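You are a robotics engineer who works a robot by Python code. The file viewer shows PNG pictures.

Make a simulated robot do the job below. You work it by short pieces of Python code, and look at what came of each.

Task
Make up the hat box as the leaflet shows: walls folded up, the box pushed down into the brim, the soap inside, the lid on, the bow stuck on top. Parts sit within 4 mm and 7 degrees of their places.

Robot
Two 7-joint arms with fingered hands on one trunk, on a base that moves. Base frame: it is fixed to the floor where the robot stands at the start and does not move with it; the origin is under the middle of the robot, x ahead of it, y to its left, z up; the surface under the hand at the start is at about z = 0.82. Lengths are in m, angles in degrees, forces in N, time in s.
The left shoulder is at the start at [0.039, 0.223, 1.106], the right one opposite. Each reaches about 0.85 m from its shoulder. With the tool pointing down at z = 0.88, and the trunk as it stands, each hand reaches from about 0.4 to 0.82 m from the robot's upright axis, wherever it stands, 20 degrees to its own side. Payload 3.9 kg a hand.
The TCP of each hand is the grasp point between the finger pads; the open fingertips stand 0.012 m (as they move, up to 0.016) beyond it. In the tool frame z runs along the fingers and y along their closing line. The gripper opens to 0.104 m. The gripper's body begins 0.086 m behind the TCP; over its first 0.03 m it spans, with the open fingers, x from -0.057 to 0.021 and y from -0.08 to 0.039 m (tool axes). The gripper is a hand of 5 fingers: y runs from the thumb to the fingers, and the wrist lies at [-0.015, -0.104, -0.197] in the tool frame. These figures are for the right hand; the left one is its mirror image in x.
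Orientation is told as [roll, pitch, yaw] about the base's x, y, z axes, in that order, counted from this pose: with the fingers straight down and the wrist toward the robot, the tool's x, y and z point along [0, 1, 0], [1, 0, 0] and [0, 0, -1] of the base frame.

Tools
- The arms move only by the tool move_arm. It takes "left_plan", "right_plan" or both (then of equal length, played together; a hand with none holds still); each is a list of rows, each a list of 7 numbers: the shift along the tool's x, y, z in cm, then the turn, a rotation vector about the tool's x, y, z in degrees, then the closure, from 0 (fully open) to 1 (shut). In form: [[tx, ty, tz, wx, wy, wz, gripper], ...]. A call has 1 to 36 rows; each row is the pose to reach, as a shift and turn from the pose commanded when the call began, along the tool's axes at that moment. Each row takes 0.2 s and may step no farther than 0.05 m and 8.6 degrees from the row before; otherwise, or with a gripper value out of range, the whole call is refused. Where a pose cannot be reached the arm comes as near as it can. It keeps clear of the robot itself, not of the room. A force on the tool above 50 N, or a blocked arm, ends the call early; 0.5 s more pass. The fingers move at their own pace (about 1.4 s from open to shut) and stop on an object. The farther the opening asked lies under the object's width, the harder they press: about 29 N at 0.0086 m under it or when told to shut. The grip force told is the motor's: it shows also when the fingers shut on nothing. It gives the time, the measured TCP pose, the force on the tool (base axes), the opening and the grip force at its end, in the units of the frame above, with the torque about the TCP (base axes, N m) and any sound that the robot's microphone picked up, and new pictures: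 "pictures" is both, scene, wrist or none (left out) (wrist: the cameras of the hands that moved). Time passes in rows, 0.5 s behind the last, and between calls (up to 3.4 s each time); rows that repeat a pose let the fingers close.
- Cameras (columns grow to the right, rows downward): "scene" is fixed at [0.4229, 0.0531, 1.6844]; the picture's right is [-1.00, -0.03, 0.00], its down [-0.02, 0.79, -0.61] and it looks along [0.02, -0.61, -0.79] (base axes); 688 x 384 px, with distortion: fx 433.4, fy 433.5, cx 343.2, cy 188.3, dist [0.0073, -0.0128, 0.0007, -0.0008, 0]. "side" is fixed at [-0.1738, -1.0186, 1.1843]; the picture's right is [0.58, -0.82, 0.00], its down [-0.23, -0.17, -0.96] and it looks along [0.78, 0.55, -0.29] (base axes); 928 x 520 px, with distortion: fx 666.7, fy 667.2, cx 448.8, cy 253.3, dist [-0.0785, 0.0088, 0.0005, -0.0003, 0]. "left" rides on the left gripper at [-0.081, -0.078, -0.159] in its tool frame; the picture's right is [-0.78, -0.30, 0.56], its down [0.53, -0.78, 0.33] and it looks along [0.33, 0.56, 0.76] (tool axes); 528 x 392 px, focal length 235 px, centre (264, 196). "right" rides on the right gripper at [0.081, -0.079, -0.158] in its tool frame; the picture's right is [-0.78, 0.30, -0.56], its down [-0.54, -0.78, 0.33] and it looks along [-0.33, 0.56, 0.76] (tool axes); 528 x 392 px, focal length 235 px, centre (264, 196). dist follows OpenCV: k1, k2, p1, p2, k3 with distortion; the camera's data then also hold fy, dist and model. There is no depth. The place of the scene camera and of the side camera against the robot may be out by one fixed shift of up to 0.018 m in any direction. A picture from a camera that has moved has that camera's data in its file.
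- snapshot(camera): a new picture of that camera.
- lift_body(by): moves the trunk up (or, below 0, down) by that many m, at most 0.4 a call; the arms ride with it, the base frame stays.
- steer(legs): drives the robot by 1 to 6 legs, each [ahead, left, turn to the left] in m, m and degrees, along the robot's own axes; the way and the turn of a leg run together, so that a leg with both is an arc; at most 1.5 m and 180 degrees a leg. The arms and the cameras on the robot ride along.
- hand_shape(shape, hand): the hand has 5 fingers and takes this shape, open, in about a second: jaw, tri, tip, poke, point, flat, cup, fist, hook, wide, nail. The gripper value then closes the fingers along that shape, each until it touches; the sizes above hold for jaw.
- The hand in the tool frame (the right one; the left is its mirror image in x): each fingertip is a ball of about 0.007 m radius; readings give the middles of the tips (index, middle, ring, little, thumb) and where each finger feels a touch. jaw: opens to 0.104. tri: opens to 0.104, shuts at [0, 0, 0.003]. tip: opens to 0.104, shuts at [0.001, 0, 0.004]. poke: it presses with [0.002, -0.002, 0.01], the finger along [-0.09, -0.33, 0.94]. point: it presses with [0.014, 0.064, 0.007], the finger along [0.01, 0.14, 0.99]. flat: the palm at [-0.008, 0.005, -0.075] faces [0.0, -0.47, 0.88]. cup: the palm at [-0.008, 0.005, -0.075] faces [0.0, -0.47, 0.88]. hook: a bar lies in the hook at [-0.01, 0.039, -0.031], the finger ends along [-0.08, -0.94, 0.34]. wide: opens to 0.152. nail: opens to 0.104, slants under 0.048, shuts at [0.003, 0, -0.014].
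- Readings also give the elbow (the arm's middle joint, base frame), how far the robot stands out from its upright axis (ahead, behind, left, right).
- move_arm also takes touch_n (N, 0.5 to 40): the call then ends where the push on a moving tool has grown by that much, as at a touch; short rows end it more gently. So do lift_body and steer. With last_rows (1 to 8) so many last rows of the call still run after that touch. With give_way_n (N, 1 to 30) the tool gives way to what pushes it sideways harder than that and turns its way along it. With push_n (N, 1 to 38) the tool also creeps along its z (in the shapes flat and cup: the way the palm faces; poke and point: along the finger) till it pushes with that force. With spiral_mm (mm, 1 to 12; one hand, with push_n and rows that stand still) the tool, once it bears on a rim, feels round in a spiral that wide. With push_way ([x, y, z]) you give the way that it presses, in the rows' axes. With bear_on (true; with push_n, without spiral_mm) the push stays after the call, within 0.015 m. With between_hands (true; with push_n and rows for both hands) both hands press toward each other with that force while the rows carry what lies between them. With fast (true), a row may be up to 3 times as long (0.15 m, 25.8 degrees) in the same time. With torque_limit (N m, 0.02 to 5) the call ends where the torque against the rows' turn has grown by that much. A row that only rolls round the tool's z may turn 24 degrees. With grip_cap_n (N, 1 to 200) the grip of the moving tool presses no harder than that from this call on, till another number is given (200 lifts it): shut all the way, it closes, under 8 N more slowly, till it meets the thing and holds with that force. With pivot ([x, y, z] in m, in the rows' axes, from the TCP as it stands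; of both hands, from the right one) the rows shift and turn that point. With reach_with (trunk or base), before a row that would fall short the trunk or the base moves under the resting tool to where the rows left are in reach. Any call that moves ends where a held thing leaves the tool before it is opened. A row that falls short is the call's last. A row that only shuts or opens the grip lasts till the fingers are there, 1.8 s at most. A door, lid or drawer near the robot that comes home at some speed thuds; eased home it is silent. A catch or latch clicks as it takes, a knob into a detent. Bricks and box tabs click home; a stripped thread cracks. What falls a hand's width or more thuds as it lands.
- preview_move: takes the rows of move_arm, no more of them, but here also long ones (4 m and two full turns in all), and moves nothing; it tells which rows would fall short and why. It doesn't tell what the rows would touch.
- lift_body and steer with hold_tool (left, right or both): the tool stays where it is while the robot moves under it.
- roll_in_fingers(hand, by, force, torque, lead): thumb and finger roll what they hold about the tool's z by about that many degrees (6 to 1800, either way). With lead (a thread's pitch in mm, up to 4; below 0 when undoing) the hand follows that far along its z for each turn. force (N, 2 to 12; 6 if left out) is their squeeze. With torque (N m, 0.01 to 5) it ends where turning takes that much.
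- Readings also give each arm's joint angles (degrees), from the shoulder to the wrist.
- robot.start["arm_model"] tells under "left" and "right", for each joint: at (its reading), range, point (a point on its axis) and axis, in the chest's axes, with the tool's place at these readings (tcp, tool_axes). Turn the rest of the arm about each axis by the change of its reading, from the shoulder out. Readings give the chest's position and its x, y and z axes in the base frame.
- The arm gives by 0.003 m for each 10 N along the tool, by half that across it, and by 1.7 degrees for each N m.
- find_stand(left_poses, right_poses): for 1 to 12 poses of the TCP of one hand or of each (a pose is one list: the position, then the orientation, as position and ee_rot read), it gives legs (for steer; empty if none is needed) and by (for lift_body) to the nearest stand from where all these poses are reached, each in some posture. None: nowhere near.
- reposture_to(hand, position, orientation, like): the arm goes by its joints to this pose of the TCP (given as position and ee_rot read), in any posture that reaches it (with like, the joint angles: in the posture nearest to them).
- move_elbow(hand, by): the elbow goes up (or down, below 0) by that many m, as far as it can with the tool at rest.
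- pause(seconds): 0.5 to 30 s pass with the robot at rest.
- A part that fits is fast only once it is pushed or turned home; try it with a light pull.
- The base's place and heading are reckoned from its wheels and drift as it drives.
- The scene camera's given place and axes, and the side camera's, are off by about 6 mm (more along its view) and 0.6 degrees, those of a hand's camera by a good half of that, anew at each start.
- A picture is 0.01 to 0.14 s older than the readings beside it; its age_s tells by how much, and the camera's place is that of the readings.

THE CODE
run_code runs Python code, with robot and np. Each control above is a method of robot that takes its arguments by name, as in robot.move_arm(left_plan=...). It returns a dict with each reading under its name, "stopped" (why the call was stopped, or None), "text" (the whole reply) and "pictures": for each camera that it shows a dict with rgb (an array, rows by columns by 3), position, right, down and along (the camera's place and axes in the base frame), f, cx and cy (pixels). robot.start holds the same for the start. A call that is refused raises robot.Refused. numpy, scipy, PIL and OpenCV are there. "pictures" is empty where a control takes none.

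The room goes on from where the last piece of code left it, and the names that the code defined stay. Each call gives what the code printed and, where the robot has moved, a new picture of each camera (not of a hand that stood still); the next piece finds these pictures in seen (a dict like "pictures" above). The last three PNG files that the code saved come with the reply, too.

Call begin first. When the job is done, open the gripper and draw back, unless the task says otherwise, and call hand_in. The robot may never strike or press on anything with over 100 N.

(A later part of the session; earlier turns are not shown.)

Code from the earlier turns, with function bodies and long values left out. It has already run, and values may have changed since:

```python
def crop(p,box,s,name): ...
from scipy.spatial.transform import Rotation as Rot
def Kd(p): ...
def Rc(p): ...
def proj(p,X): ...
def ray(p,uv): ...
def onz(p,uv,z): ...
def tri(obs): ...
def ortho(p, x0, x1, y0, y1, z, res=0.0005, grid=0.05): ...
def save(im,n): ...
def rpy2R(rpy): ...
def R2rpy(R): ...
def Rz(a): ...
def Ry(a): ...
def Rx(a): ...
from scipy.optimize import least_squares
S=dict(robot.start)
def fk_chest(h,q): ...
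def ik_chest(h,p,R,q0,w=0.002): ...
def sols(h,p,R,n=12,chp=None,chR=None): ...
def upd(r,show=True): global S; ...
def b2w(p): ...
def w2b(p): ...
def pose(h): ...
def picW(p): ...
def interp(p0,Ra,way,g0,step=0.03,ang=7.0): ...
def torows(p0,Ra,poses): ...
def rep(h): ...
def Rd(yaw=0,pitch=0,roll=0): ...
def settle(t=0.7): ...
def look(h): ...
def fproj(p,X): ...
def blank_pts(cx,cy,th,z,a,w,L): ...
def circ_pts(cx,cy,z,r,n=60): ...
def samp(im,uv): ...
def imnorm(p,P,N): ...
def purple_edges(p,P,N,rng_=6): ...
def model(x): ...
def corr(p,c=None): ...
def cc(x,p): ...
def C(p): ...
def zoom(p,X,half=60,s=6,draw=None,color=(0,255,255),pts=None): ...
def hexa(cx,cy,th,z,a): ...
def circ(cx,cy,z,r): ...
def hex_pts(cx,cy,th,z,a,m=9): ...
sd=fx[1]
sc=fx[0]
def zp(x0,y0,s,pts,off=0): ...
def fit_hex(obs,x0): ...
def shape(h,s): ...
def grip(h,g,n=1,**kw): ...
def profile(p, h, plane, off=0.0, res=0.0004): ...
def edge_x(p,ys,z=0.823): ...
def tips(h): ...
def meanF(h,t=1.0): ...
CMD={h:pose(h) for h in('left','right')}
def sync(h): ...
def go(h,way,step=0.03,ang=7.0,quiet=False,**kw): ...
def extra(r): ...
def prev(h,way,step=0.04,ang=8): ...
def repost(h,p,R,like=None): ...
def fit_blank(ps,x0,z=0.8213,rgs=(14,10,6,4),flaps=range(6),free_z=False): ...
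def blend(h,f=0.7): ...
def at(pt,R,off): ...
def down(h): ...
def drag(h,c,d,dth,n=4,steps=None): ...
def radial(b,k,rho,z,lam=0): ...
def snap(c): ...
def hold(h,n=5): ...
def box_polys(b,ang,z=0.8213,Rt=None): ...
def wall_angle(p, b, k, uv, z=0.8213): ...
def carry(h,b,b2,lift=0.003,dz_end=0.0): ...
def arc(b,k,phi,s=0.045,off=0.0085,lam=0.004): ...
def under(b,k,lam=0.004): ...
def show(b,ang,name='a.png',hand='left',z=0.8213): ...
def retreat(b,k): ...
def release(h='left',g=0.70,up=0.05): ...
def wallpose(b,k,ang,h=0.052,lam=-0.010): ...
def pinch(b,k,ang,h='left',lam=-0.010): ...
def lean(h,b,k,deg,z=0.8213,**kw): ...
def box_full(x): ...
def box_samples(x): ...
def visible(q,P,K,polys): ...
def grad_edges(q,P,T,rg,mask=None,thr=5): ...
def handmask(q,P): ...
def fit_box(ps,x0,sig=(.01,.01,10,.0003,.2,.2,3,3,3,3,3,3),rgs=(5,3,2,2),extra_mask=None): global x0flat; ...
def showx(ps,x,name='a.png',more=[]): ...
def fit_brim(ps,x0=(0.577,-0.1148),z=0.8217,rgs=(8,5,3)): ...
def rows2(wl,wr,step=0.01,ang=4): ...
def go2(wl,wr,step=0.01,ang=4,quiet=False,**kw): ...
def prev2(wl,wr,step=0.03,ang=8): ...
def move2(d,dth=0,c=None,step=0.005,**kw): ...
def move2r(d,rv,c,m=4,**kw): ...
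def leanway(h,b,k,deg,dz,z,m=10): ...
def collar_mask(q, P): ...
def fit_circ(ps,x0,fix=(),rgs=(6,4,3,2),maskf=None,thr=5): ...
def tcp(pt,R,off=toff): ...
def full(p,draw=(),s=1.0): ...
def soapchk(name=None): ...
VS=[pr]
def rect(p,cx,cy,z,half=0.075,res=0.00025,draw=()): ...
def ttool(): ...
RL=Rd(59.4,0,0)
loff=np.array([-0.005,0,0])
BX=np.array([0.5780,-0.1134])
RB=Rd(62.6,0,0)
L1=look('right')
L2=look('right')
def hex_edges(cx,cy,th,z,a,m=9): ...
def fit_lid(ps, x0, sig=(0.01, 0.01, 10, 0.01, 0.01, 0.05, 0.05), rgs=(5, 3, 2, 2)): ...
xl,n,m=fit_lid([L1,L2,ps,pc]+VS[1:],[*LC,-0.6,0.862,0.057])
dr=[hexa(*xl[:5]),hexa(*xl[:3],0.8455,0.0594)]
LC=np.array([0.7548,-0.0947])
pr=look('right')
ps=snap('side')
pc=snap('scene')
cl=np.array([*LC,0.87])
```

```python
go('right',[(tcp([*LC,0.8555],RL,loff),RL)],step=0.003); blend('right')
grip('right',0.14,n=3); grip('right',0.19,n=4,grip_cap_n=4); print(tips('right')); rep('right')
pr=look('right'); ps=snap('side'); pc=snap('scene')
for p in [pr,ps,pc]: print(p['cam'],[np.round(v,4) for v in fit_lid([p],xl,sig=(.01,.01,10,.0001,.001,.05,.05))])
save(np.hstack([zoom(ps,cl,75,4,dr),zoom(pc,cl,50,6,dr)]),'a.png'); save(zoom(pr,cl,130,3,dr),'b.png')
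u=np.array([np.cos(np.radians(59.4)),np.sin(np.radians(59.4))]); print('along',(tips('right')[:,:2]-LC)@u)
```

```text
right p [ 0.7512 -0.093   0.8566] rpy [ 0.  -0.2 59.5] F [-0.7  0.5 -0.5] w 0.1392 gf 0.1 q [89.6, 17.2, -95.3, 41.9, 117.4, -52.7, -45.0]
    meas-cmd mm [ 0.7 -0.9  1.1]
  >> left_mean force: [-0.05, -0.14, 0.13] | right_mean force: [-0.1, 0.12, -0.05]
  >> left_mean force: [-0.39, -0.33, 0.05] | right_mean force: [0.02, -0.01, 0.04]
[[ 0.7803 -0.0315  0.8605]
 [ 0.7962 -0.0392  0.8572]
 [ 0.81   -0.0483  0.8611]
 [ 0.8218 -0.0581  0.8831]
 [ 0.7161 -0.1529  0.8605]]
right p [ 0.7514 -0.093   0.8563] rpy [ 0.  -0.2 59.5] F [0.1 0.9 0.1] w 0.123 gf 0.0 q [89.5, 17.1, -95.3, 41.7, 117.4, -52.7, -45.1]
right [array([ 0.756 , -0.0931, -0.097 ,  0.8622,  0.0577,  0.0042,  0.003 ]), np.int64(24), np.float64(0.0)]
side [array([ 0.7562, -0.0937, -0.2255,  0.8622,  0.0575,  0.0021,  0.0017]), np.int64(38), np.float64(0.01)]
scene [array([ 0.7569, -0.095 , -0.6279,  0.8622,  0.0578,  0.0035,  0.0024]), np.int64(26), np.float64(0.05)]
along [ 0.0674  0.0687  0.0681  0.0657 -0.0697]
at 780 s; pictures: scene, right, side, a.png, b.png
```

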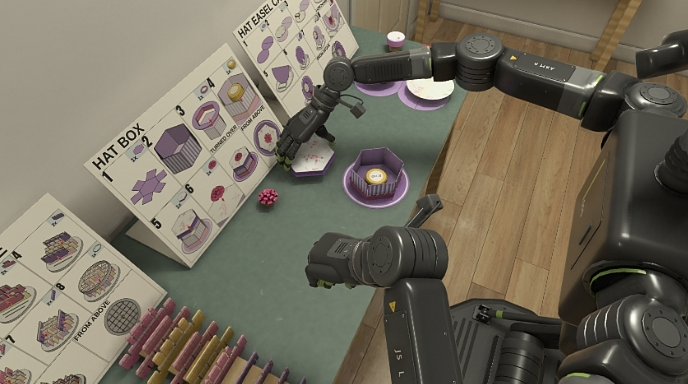

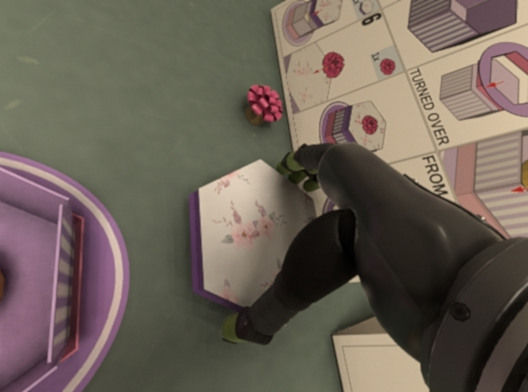

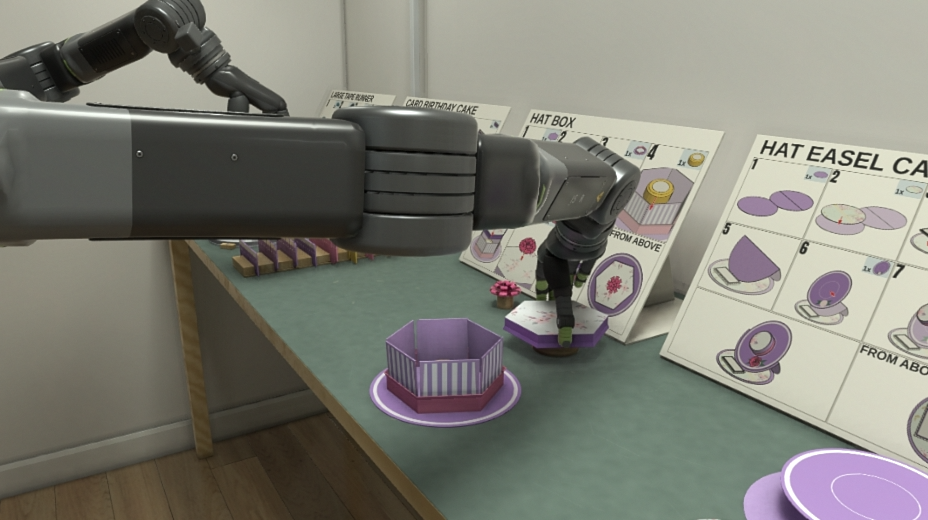

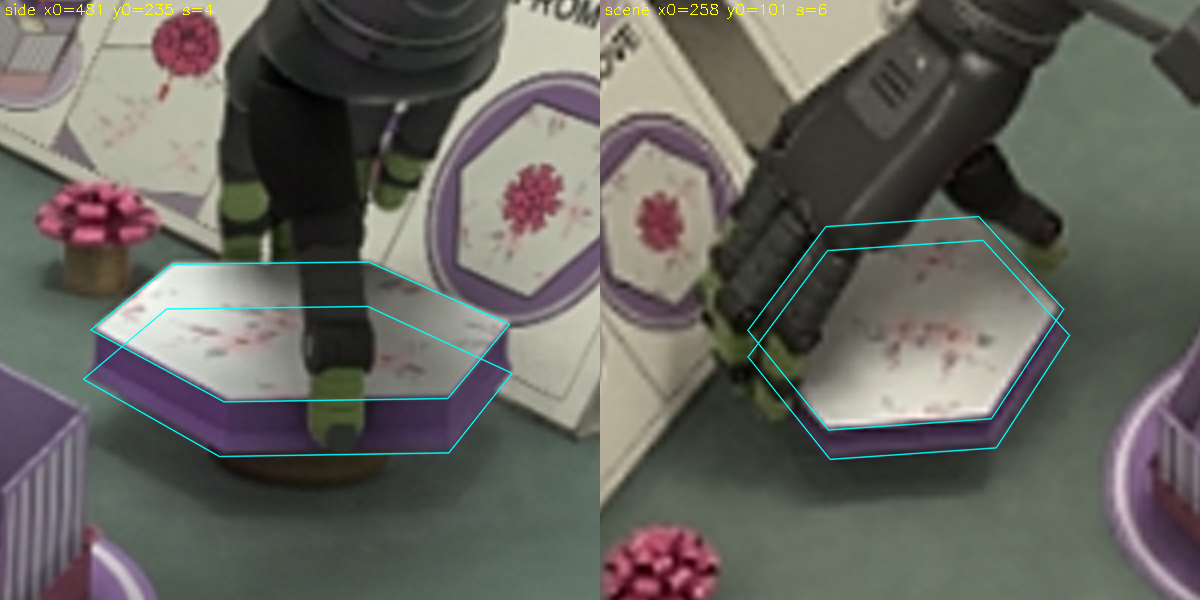

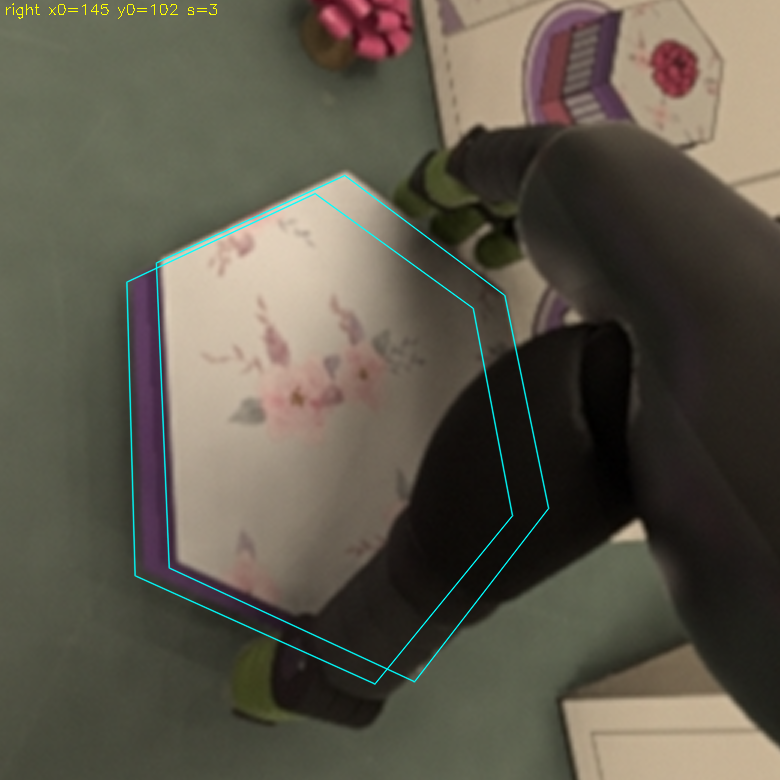

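```python
r=grip('right',0.36,n=6,grip_cap_n=4); rep('right'); print(np.round(ttool(),4).tolist())
pr=look('right'); ps=snap('side'); pc=snap('scene')
xl2,n,m=fit_lid([pr,ps,pc],[0.756,-0.0935,-0.3,0.8622,0.0575],sig=(.01,.01,10,.005,.0001,3,3)); print(np.round(xl2,4),n,m)
def lidpoly(x):
    Rm=Rot.from_rotvec(np.radians([x[5],x[6],0])).as_matrix(); c=np.array([x[0],x[1],x[3]])
    return [hexa(0,0,x[2],0,x[4])@Rm.T+c, hexa(0,0,x[2],-0.0167,0.0594)@Rm.T+c]
dr=lidpoly(xl2)
save(np.hstack([zoom(ps,cl,75,4,dr),zoom(pr,cl,120,2.5,dr)]),'a.png')
```

```text
>> left_mean force: [0.08, -0.15, 0.08] | right_mean force: [-0.11, -0.35, 1.83] | right_touch: [[0.0059, 0.0571, -0.0039], [-0.0112, 0.058, 0.0024], [-0.0278, 0.057, -0.0008], -, [0.0013, -0.0576, -0.0036]]
right p [ 0.7515 -0.0932  0.8571] rpy [ 0.  -0.3 59.5] F [-1.4 -0.9  2.7] w 0.1106 gf 3.4 q [89.6, 17.1, -95.2, 41.7, 117.4, -52.7, -45.1]
[[0.0056, 0.0641, 0.0002], [-0.0107, 0.0628, 0.0019], [-0.0267, 0.0623, -0.0012], [-0.0424, 0.0528, -0.016], [0.0013, -0.0633, 0.0005]]
[ 0.7553 -0.0944 -0.2899  0.8623  0.0577  0.0526  0.1276] 85 0.22
at 783 s; pictures: scene, right, side, a.png
```

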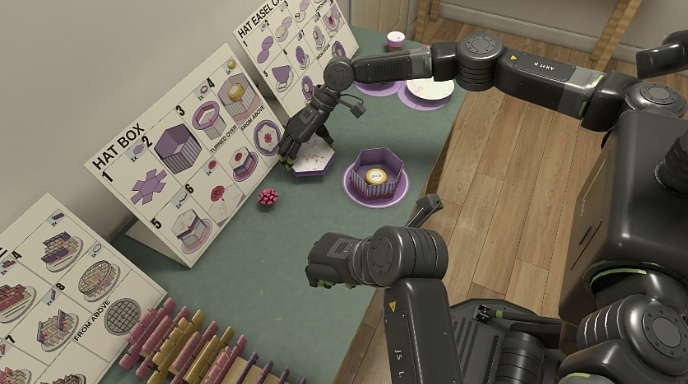

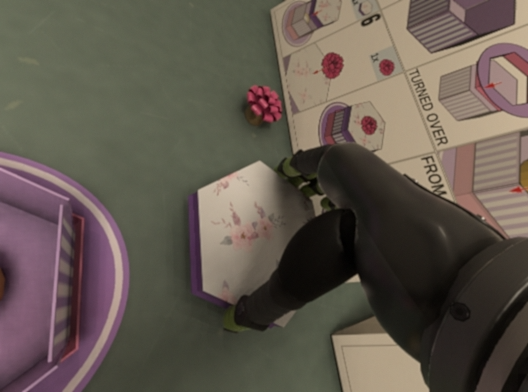

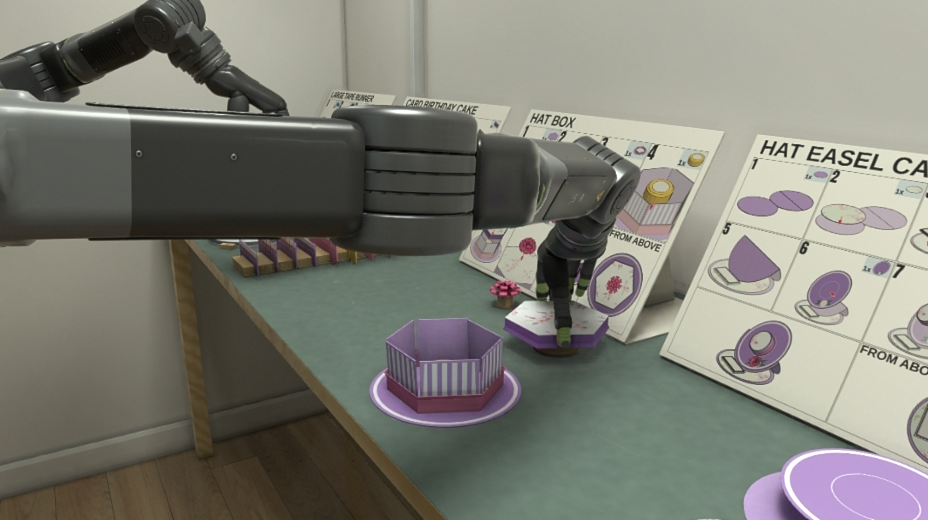

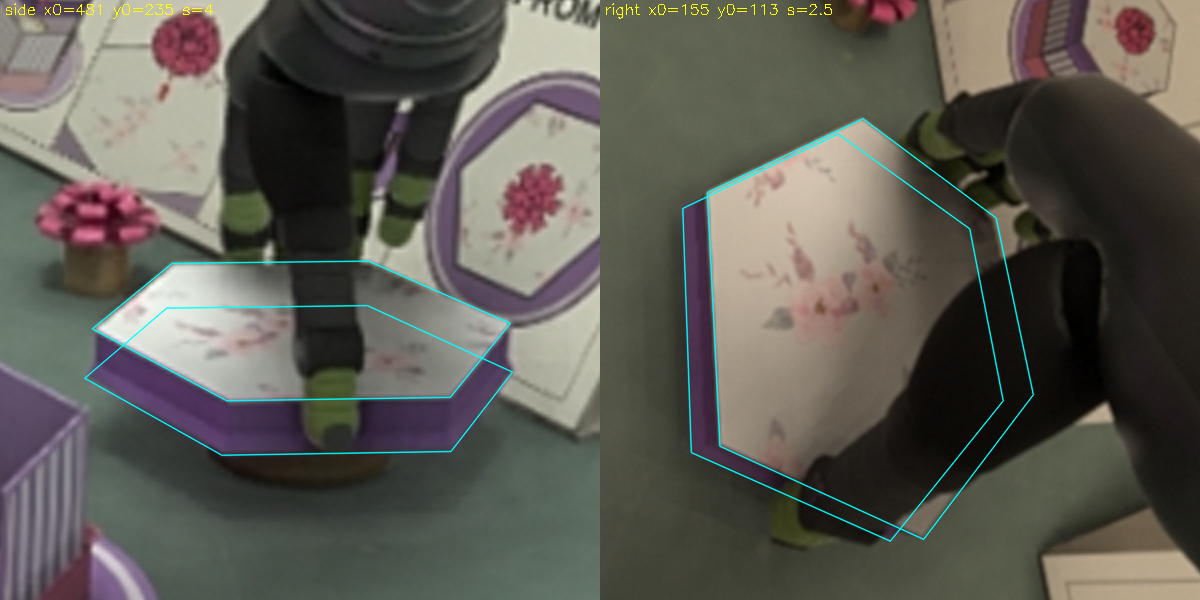

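```python
p,R=CMD['right']
go('right',[(p+[0,0,0.008],R)],step=0.002)
pr=look('right'); ps=snap('side'); pc=snap('scene')
def lid_in_hand(x):
    p,R=pose('right'); Rm=Rot.from_rotvec(np.radians([x[5],x[6],0])).as_matrix()@Rot.from_euler('z',x[2],degrees=True).as_matrix()
    return R.T@(np.array([x[0],x[1],x[3]])-p), R.T@Rm
def lid_from_hand(lh):
    p,R=pose('right'); c=p+R@lh[0]; Rm=R@lh[1]; n=Rm[:,2]
    tx,ty=np.degrees(-n[1]),np.degrees(n[0]); Rz=Rot.from_rotvec(np.radians([tx,ty,0])).as_matrix().T@Rm
    return np.array([c[0],c[1],np.degrees(np.arctan2(Rz[1,0],Rz[0,0])),c[2],0.0576,tx,ty])
x0=xl2.copy(); x0[3]+=0.007
xl3,n,m=fit_lid([pr,ps,pc],x0,sig=(.01,.01,10,.005,.0001,3,3)); print(np.round(xl3,4),n,m)
LH=lid_in_hand(xl3); print(LH[0])
dr=lidpoly(xl3)
save(np.hstack([zoom(ps,cl,75,4,dr),zoom(pr,cl,120,2.5,dr)]),'a.png')
```

```text
>> right_touch: [[0.0054, 0.0567, -0.0041], [-0.0113, 0.058, 0.0036], [-0.0282, 0.0574, -0.0011], -, [-0.0001, -0.0566, -0.0032]]
right p [ 0.7495 -0.0942  0.8631] rpy [ 0.  -0.2 59.5] F [ 0.4 -0.1 -0.2] w 0.1103 gf 4.0 q [90.3, 17.8, -95.3, 43.1, 117.0, -52.9, -44.0]
    meas-cmd mm [-1.6 -1.5 -0.9]
[ 0.7542 -0.0949 -0.0526  0.868   0.0577 -0.1074  0.4064] 88 0.23
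[-0.0046  0.0016 -0.0051]
at 785 s; pictures: scene, right, side, a.png
```

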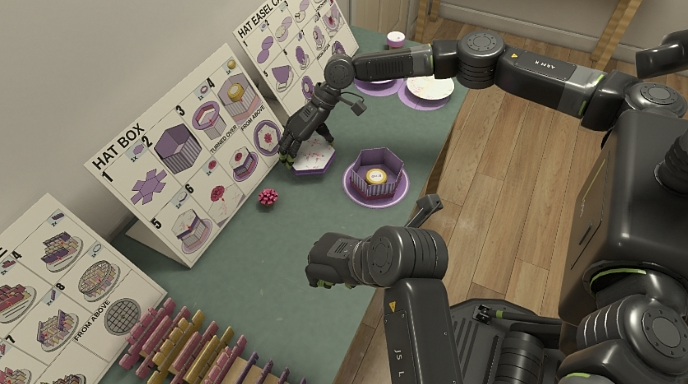

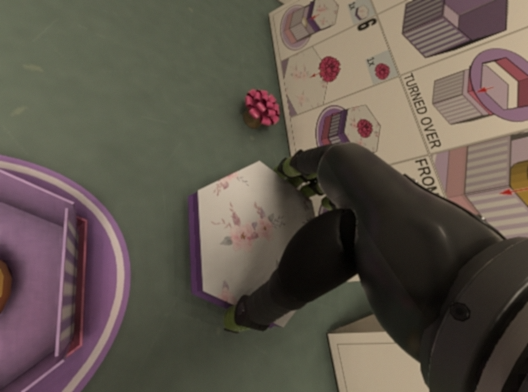

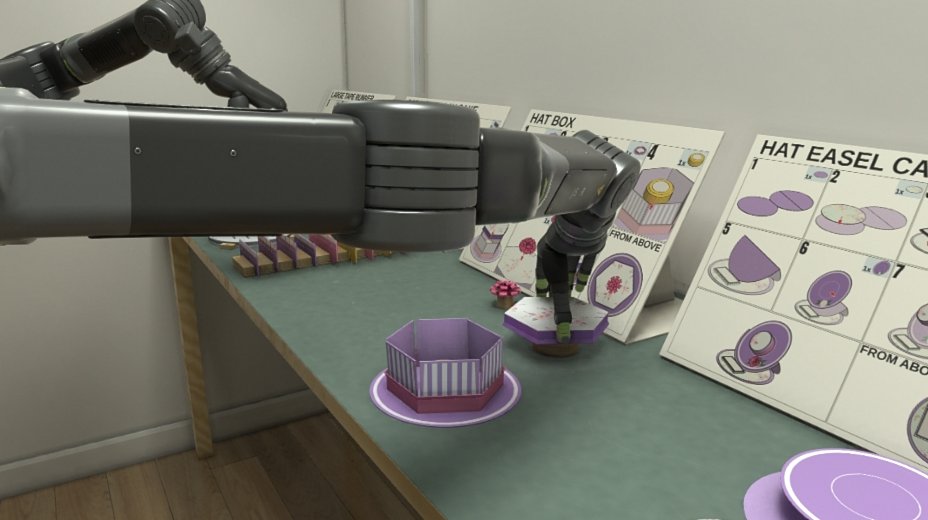

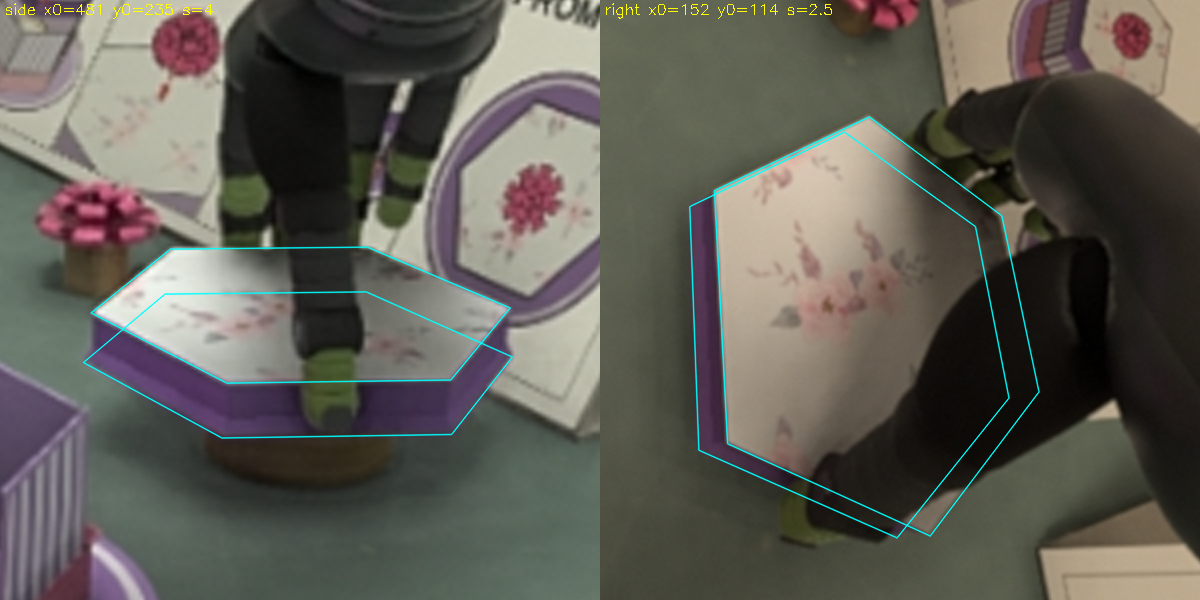

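```python
def lid_pose(c,th,LH):
    Rl=Rot.from_euler('z',th,degrees=True).as_matrix(); R=Rl@LH[1].T
    return np.array(c,float)-R@LH[0],R
blend('right'); p,R=CMD['right']
go('right',[(np.r_[p[:2],0.89],R)],step=0.004)
go('right',[(np.r_[p[:2],0.93],R)],step=0.008)
LT=BX+np.array([-0.0022,0.0005])
go('right',[lid_pose([*LT,0.935],2.6,LH)],step=0.01); blend('right')
go('right',[lid_pose([*LT,0.912],2.6,LH)],step=0.004); blend('right')
def lidcheck(name='a.png',box=True):
    global pr,ps,pc,LH,xl3
    pr=look('right'); ps=snap('side'); pc=snap('scene')
    x0=lid_from_hand(LH)
    xl3,n,m=fit_lid([pr,ps,pc],x0,sig=(.01,.01,10,.005,.0001,3,3)); print('lid',np.round(xl3,4),n,m)
    b=fit_brim([pr,ps,pc],x0=tuple(BX)); print('brim',b,'lid-brim mm',np.round((xl3[:2]-b[0])*1000,1))
    for p in (pr,ps,pc):
        a=fit_lid([p],xl3,sig=(.01,.01,10,.0001,.0001,.05,.05),rgs=(3,2))[0]; bb=fit_brim([p],x0=tuple(b[0]),rgs=(3,2))[0]; print('  ',p['cam'],np.round((a[:2]-bb)*1000,1),round(a[2],1))
    cc=np.array([*BX,0.875]); d=lidpoly(xl3)[:1]
    save(np.hstack([zoom(ps,cc,80,5,d),zoom(pr,cc,133.34,3,d)[:800,:800]]),name)
    return b[0]
lidcheck(); print(lid_in_hand(xl3)[0])
```

```text
>> right_touch: [[0.0065, 0.0566, -0.0038], [-0.0105, 0.0579, 0.0032], [-0.0262, 0.0569, -0.0009], -, [0.0012, -0.0572, -0.0041]]
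right p [ 0.7512 -0.0926  0.8893] rpy [ 0.  -0.2 59.5] F [-0.9 -0.2  0. ] w 0.1111 gf 3.6 q [92.7, 17.8, -95.9, 43.2, 118.0, -54.6, -43.0]
    meas-cmd mm [ 1.3  0.9 -0.7]
  >> right_touch: [[0.0065, 0.0571, -0.0039], [-0.0112, 0.0581, 0.0033], [-0.0271, 0.0569, -0.0006], -, [0.0014, -0.0565, -0.0044]]
right p [ 0.7505 -0.0914  0.9306] rpy [ 0.  -0.2 59.5] F [-0.1 -0.8  0.1] w 0.1111 gf 4.3 q [96.2, 18.1, -94.5, 44.0, 117.1, -58.2, -40.7]
    meas-cmd mm [0.6 2.2 0.6]
  >> right_touch: [[0.0063, 0.0562, -0.004], [-0.0109, 0.0584, 0.0032], [-0.0268, 0.0571, -0.0004], -, [0.0018, -0.0568, -0.004]]
right p [ 0.5703 -0.1099  0.9305] rpy [ 0.  -0.5 61.8] F [-0.8 -0.2  0. ] w 0.1111 gf 3.8 q [107.4, 46.5, -106.7, 103.6, 102.6, -43.7, -9.3]
    meas-cmd mm [-0.8  2.3  0.7]
  >> right_touch: [[0.0053, 0.0578, -0.004], [-0.0111, 0.0576, 0.0029], [-0.0274, 0.0568, -0.0013], -, [0.0002, -0.0561, -0.0034]]
right p [ 0.5725 -0.1139  0.905 ] rpy [-0.2 -0.8 62.4] F [-0.5 -0.8  0.2] w 0.1111 gf 4.1 q [105.6, 46.3, -108.6, 102.9, 101.8, -40.7, -11.1]
    meas-cmd mm [ 1.5 -1.7 -1.8]
lid [ 0.5768 -0.1147  2.7138  0.9112  0.0575 -1.2401 -2.0143] 81 0.03
brim (array([ 0.5783, -0.1132]), 146, 0.13) lid-brim mm [-1.6 -1.5]
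   right [-2.  -1.5] 2.8
   side [-1.6 -1.5] 2.5
   scene [-1.8 -1.8] 2.7
[-0.0041  0.0013 -0.0059]
at 796 s; pictures: scene, right, side, a.png
```

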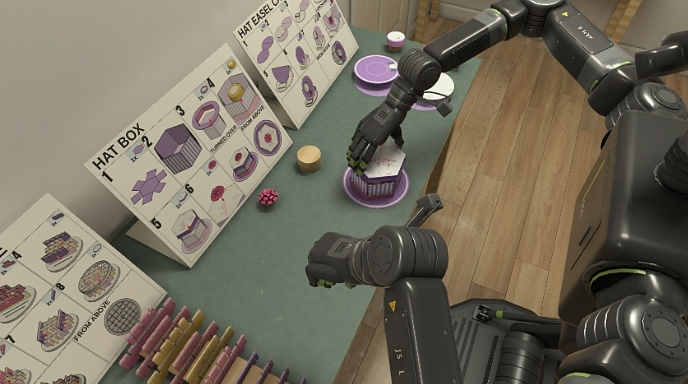

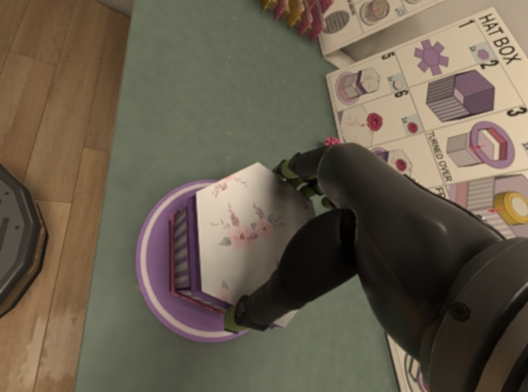

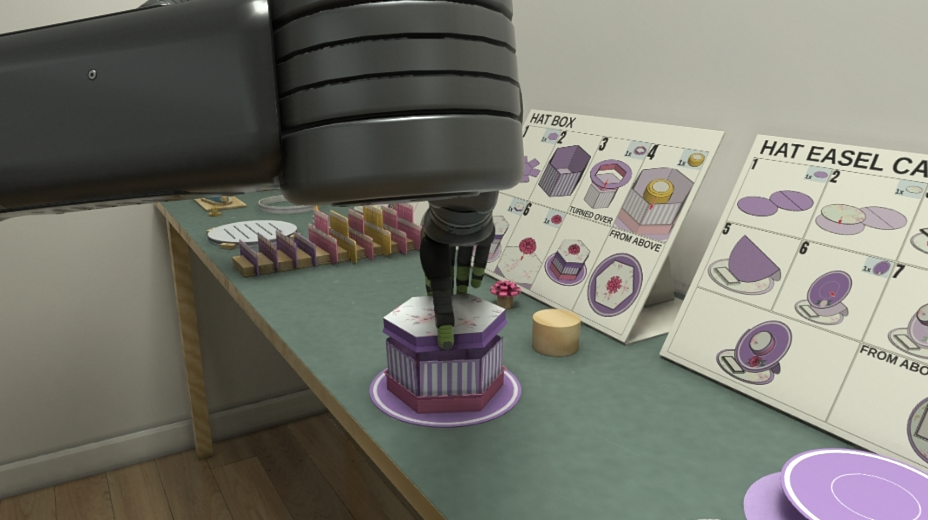

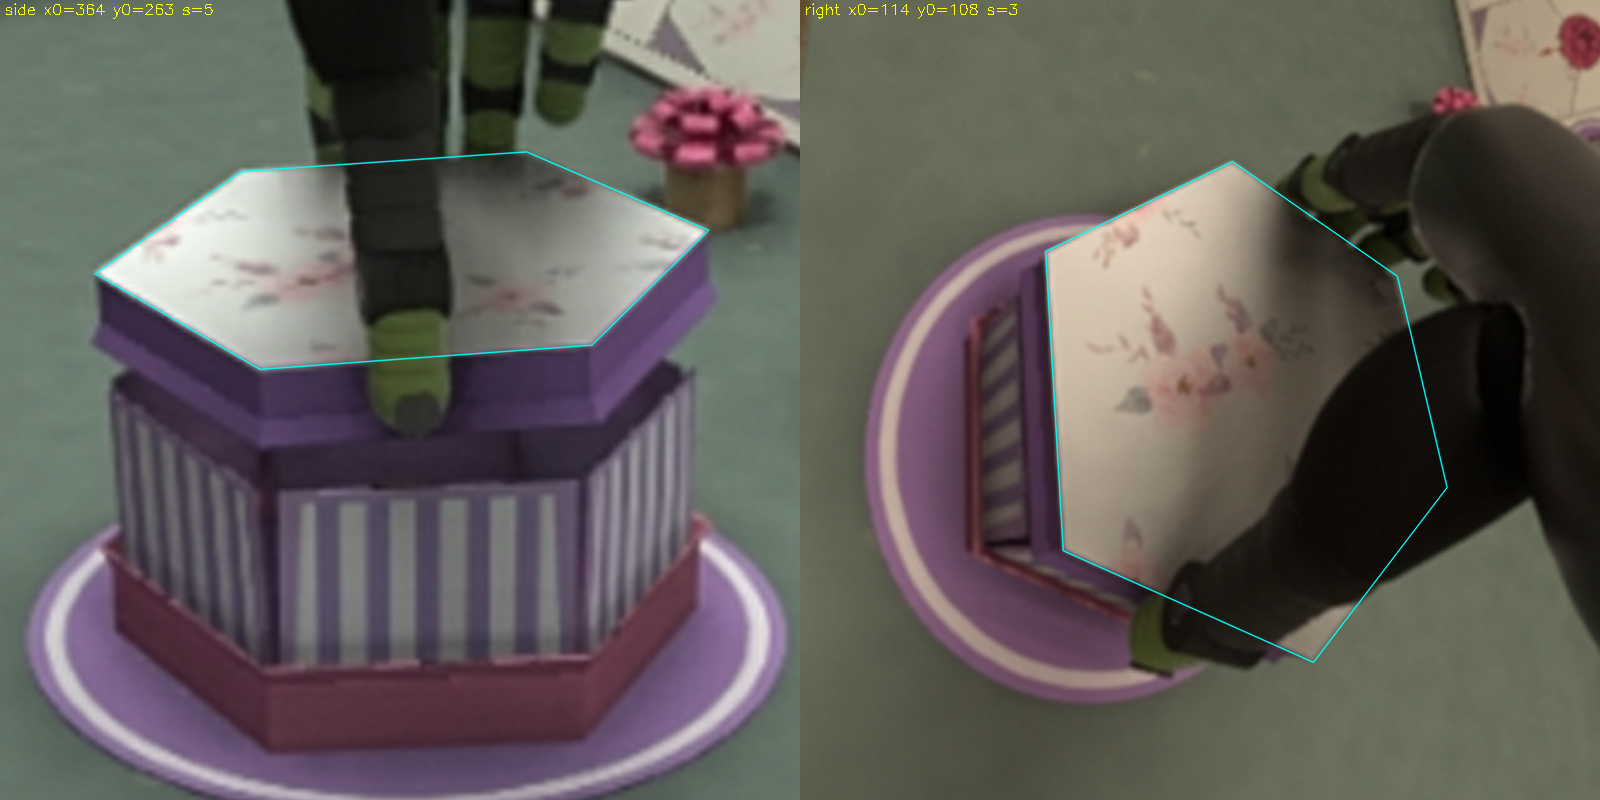

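```python
BX=np.array([0.5783,-0.1133]); LT=BX+np.array([-0.0023,0.0006])
LH=lid_in_hand(xl3); sync('right')
go('right',[(*lid_pose([*LT,0.9025],2.6,LH),None,4)],step=0.003)
lidcheck(); print(lid_in_hand(xl3)[0])
```

```text
>> right_touch: [[0.0055, 0.0575, -0.0023], [-0.0117, 0.0571, 0.0031], [-0.0271, 0.0567, -0.0013], -, [0.0003, -0.0577, -0.0046]]
right p [ 0.572  -0.112   0.8982] rpy [ 2.1 -0.7 62.1] F [-0.5  0.9  0.4] w 0.1092 gf 3.9 q [103.9, 45.9, -107.8, 101.3, 104.1, -41.0, -12.7]
    meas-cmd mm [ 0.4 -0.2  1.5]
lid [ 0.5774 -0.1125  2.4822  0.9033  0.0575 -0.162  -0.1743] 83 0.24
brim (array([ 0.5787, -0.1129]), 147, 0.21) lid-brim mm [-1.3  0.4]
   right [-1.5  0.3] 2.6
   side [-1.3  0.7] 2.5
   scene [-1.7 -0.3] 2.1
[-0.0049  0.0021 -0.005 ]
at 797 s; pictures: scene, right, side, a.png
```

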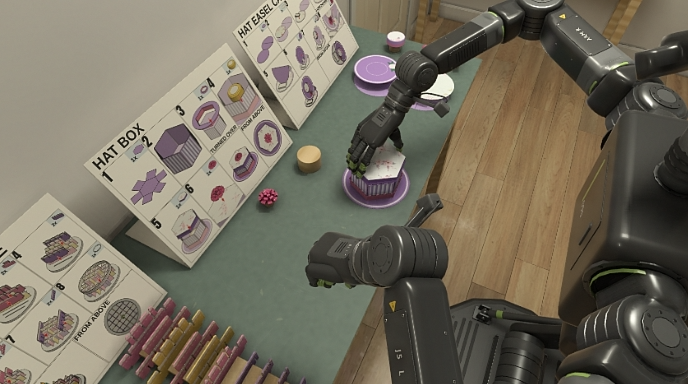

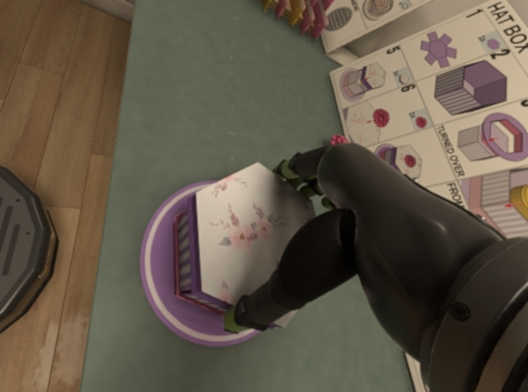

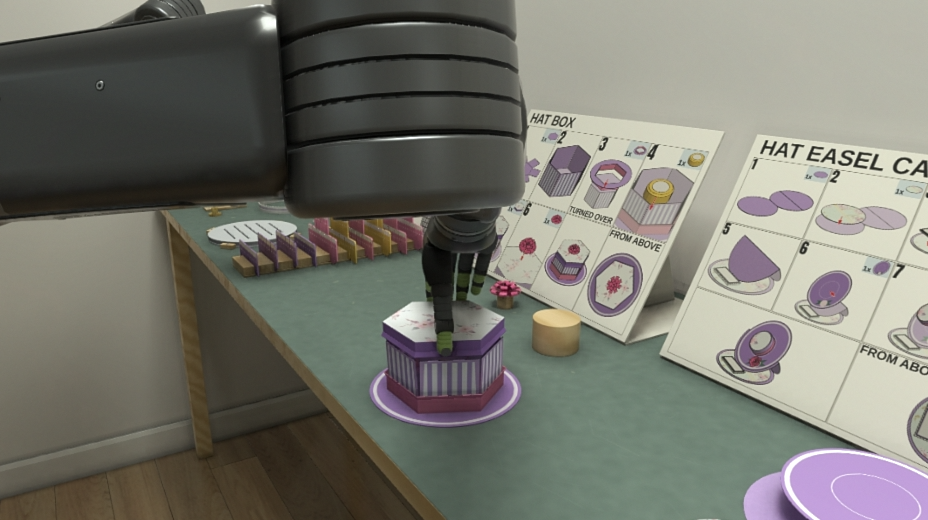

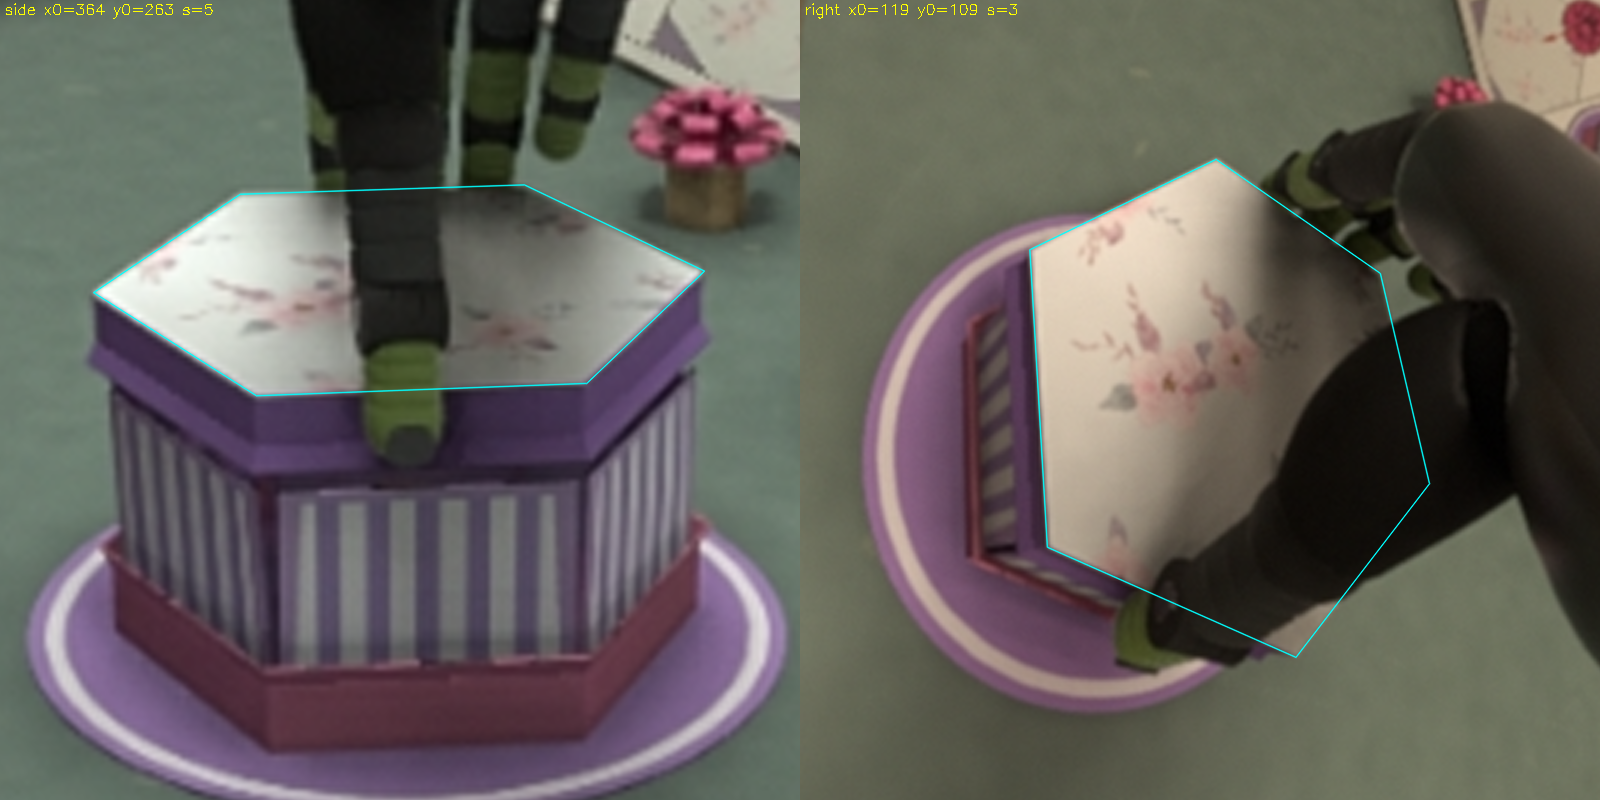

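```python
p,R=CMD['right']
go('right',[(p+[-0.0007,0.0002,-0.003],R,None,2),(p+[-0.0007,0.0002,-0.0095],R)],step=0.0015,touch_n=3); print(meanF('right'))
lidcheck(); print(lid_in_hand(xl3)[0])
```

```text
>> right_touch: [[0.0045, 0.0571, -0.0003], [-0.0113, 0.0566, 0.0025], [-0.0275, 0.0571, -0.0019], -, [-0.0002, -0.0571, -0.0034]]
right p [ 0.5707 -0.1095  0.8889] rpy [ 1.9 -0.6 62. ] F [ 0.2 -0.4  0.8] w 0.1102 gf 3.9 q [102.9, 45.6, -108.3, 101.4, 102.7, -39.9, -12.0]
    meas-cmd mm [-0.2  2.1  1.7]
[-0.1677  0.4068  0.38  ]
lid [ 0.5756 -0.1108  2.3374  0.8923  0.0574 -3.9376 -4.7601] 81 0.07
brim (array([ 0.5789, -0.1127]), 148, 0.2) lid-brim mm [-3.3  1.9]
   right [-3.6  2. ] 2.4
   side [-2.9  2.7] 2.3
   scene [-3.3  1.7] 2.0
[-0.0048  0.0017 -0.0034]
at 801 s; pictures: scene, right, side, a.png
```

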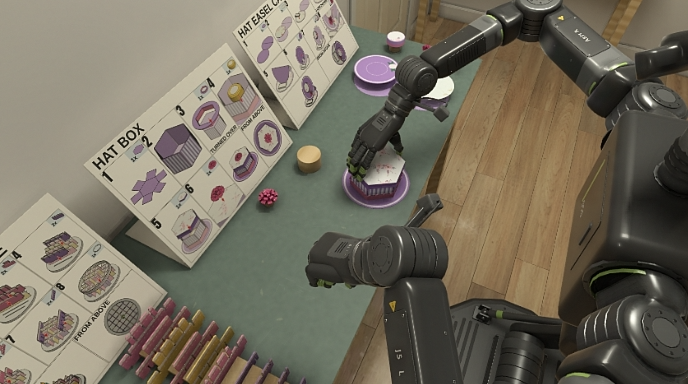

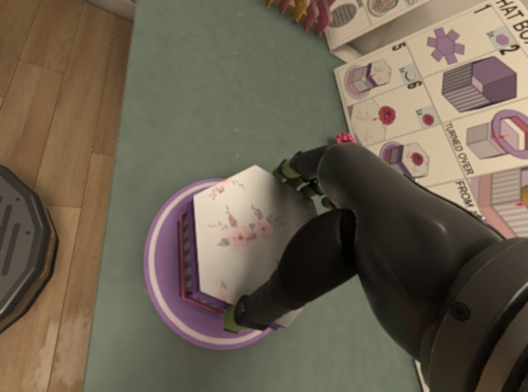

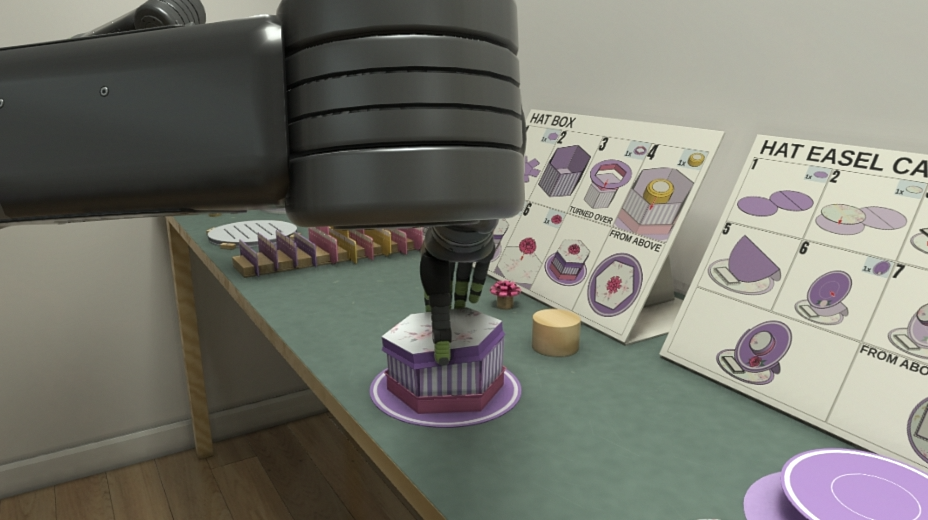

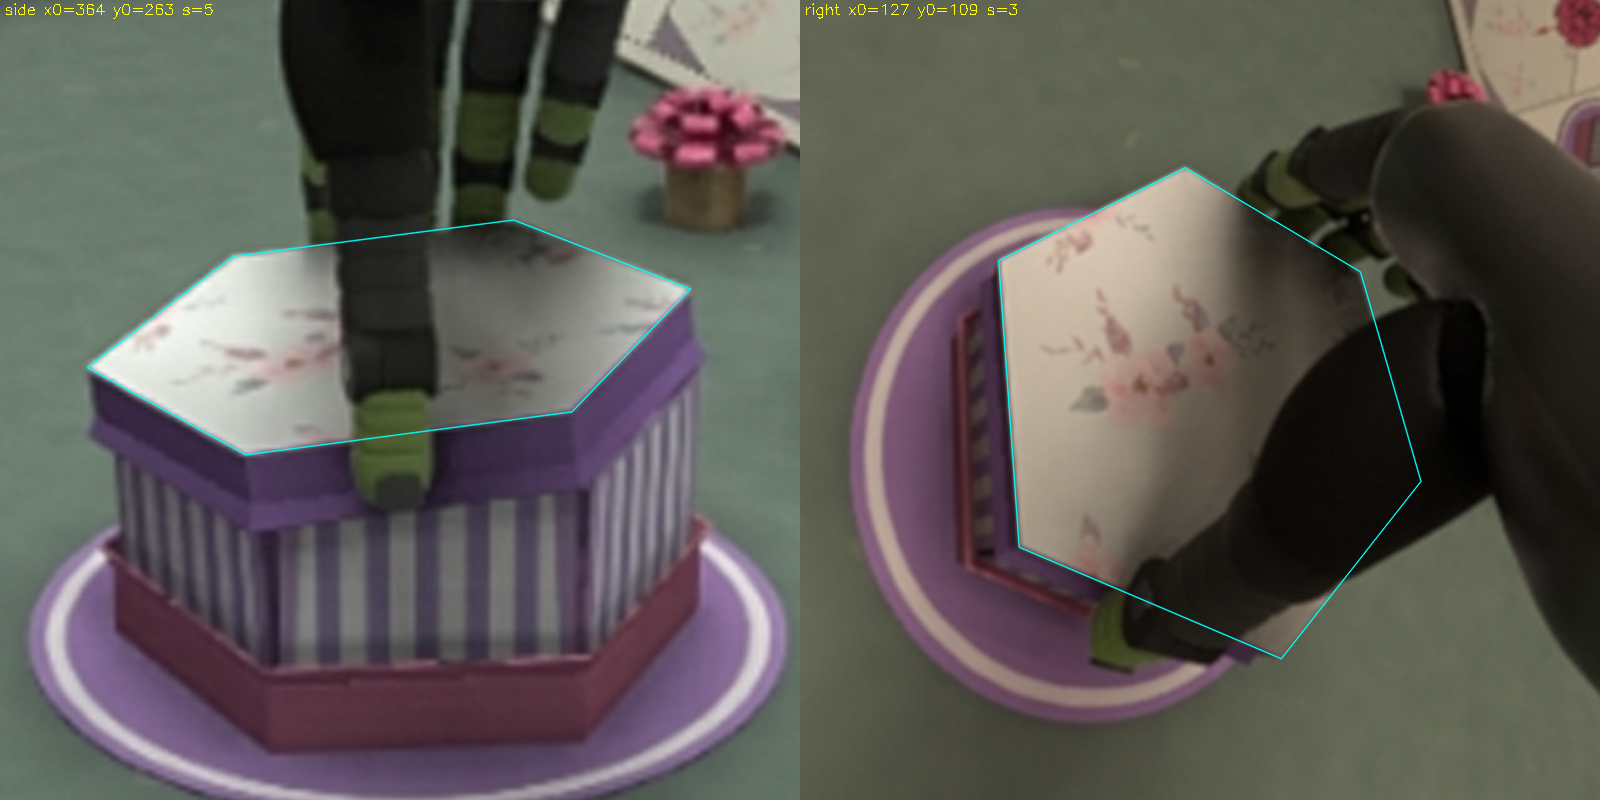

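```python
BX=np.array([0.5787,-0.1129])
LH=lid_in_hand(xl3); sync('right'); p,R=CMD['right']
go('right',[(p+[0.0005,-0.0005,0.003],R,None,3),(p+[0.0027,-0.0024,0.003],R,None,3)],step=0.001)
lidcheck('b.png'); print(lid_in_hand(xl3)[0], meanF('right'))
```

```text
>> right_touch: [[0.0056, 0.0572, 0.0001], [-0.0114, 0.0567, 0.0029], [-0.0284, 0.0571, -0.0022], -, [-0.0003, -0.057, -0.0033]]
right p [ 0.5742 -0.1129  0.891 ] rpy [ 2.  -0.7 62.2] F [0.6 0.2 0.1] w 0.1095 gf 3.8 q [102.8, 45.9, -107.6, 101.0, 103.4, -40.6, -13.0]
    meas-cmd mm [ 1.  -0.5 -1. ]
lid [ 0.5776 -0.1137  2.1887  0.8958  0.0575 -3.1013 -3.6294] 82 0.06
brim (array([ 0.5783, -0.1135]), 148, 0.15) lid-brim mm [-0.7 -0.2]
   right [-1.  -0.8] 2.3
   side [-0.9 -0.2] 2.1
   scene [-1.  -0.3] 2.4
[-0.0033  0.0008 -0.0049] [ 0.2627  0.0975 -0.25  ]
at 805 s; pictures: scene, right, side, b.png
```

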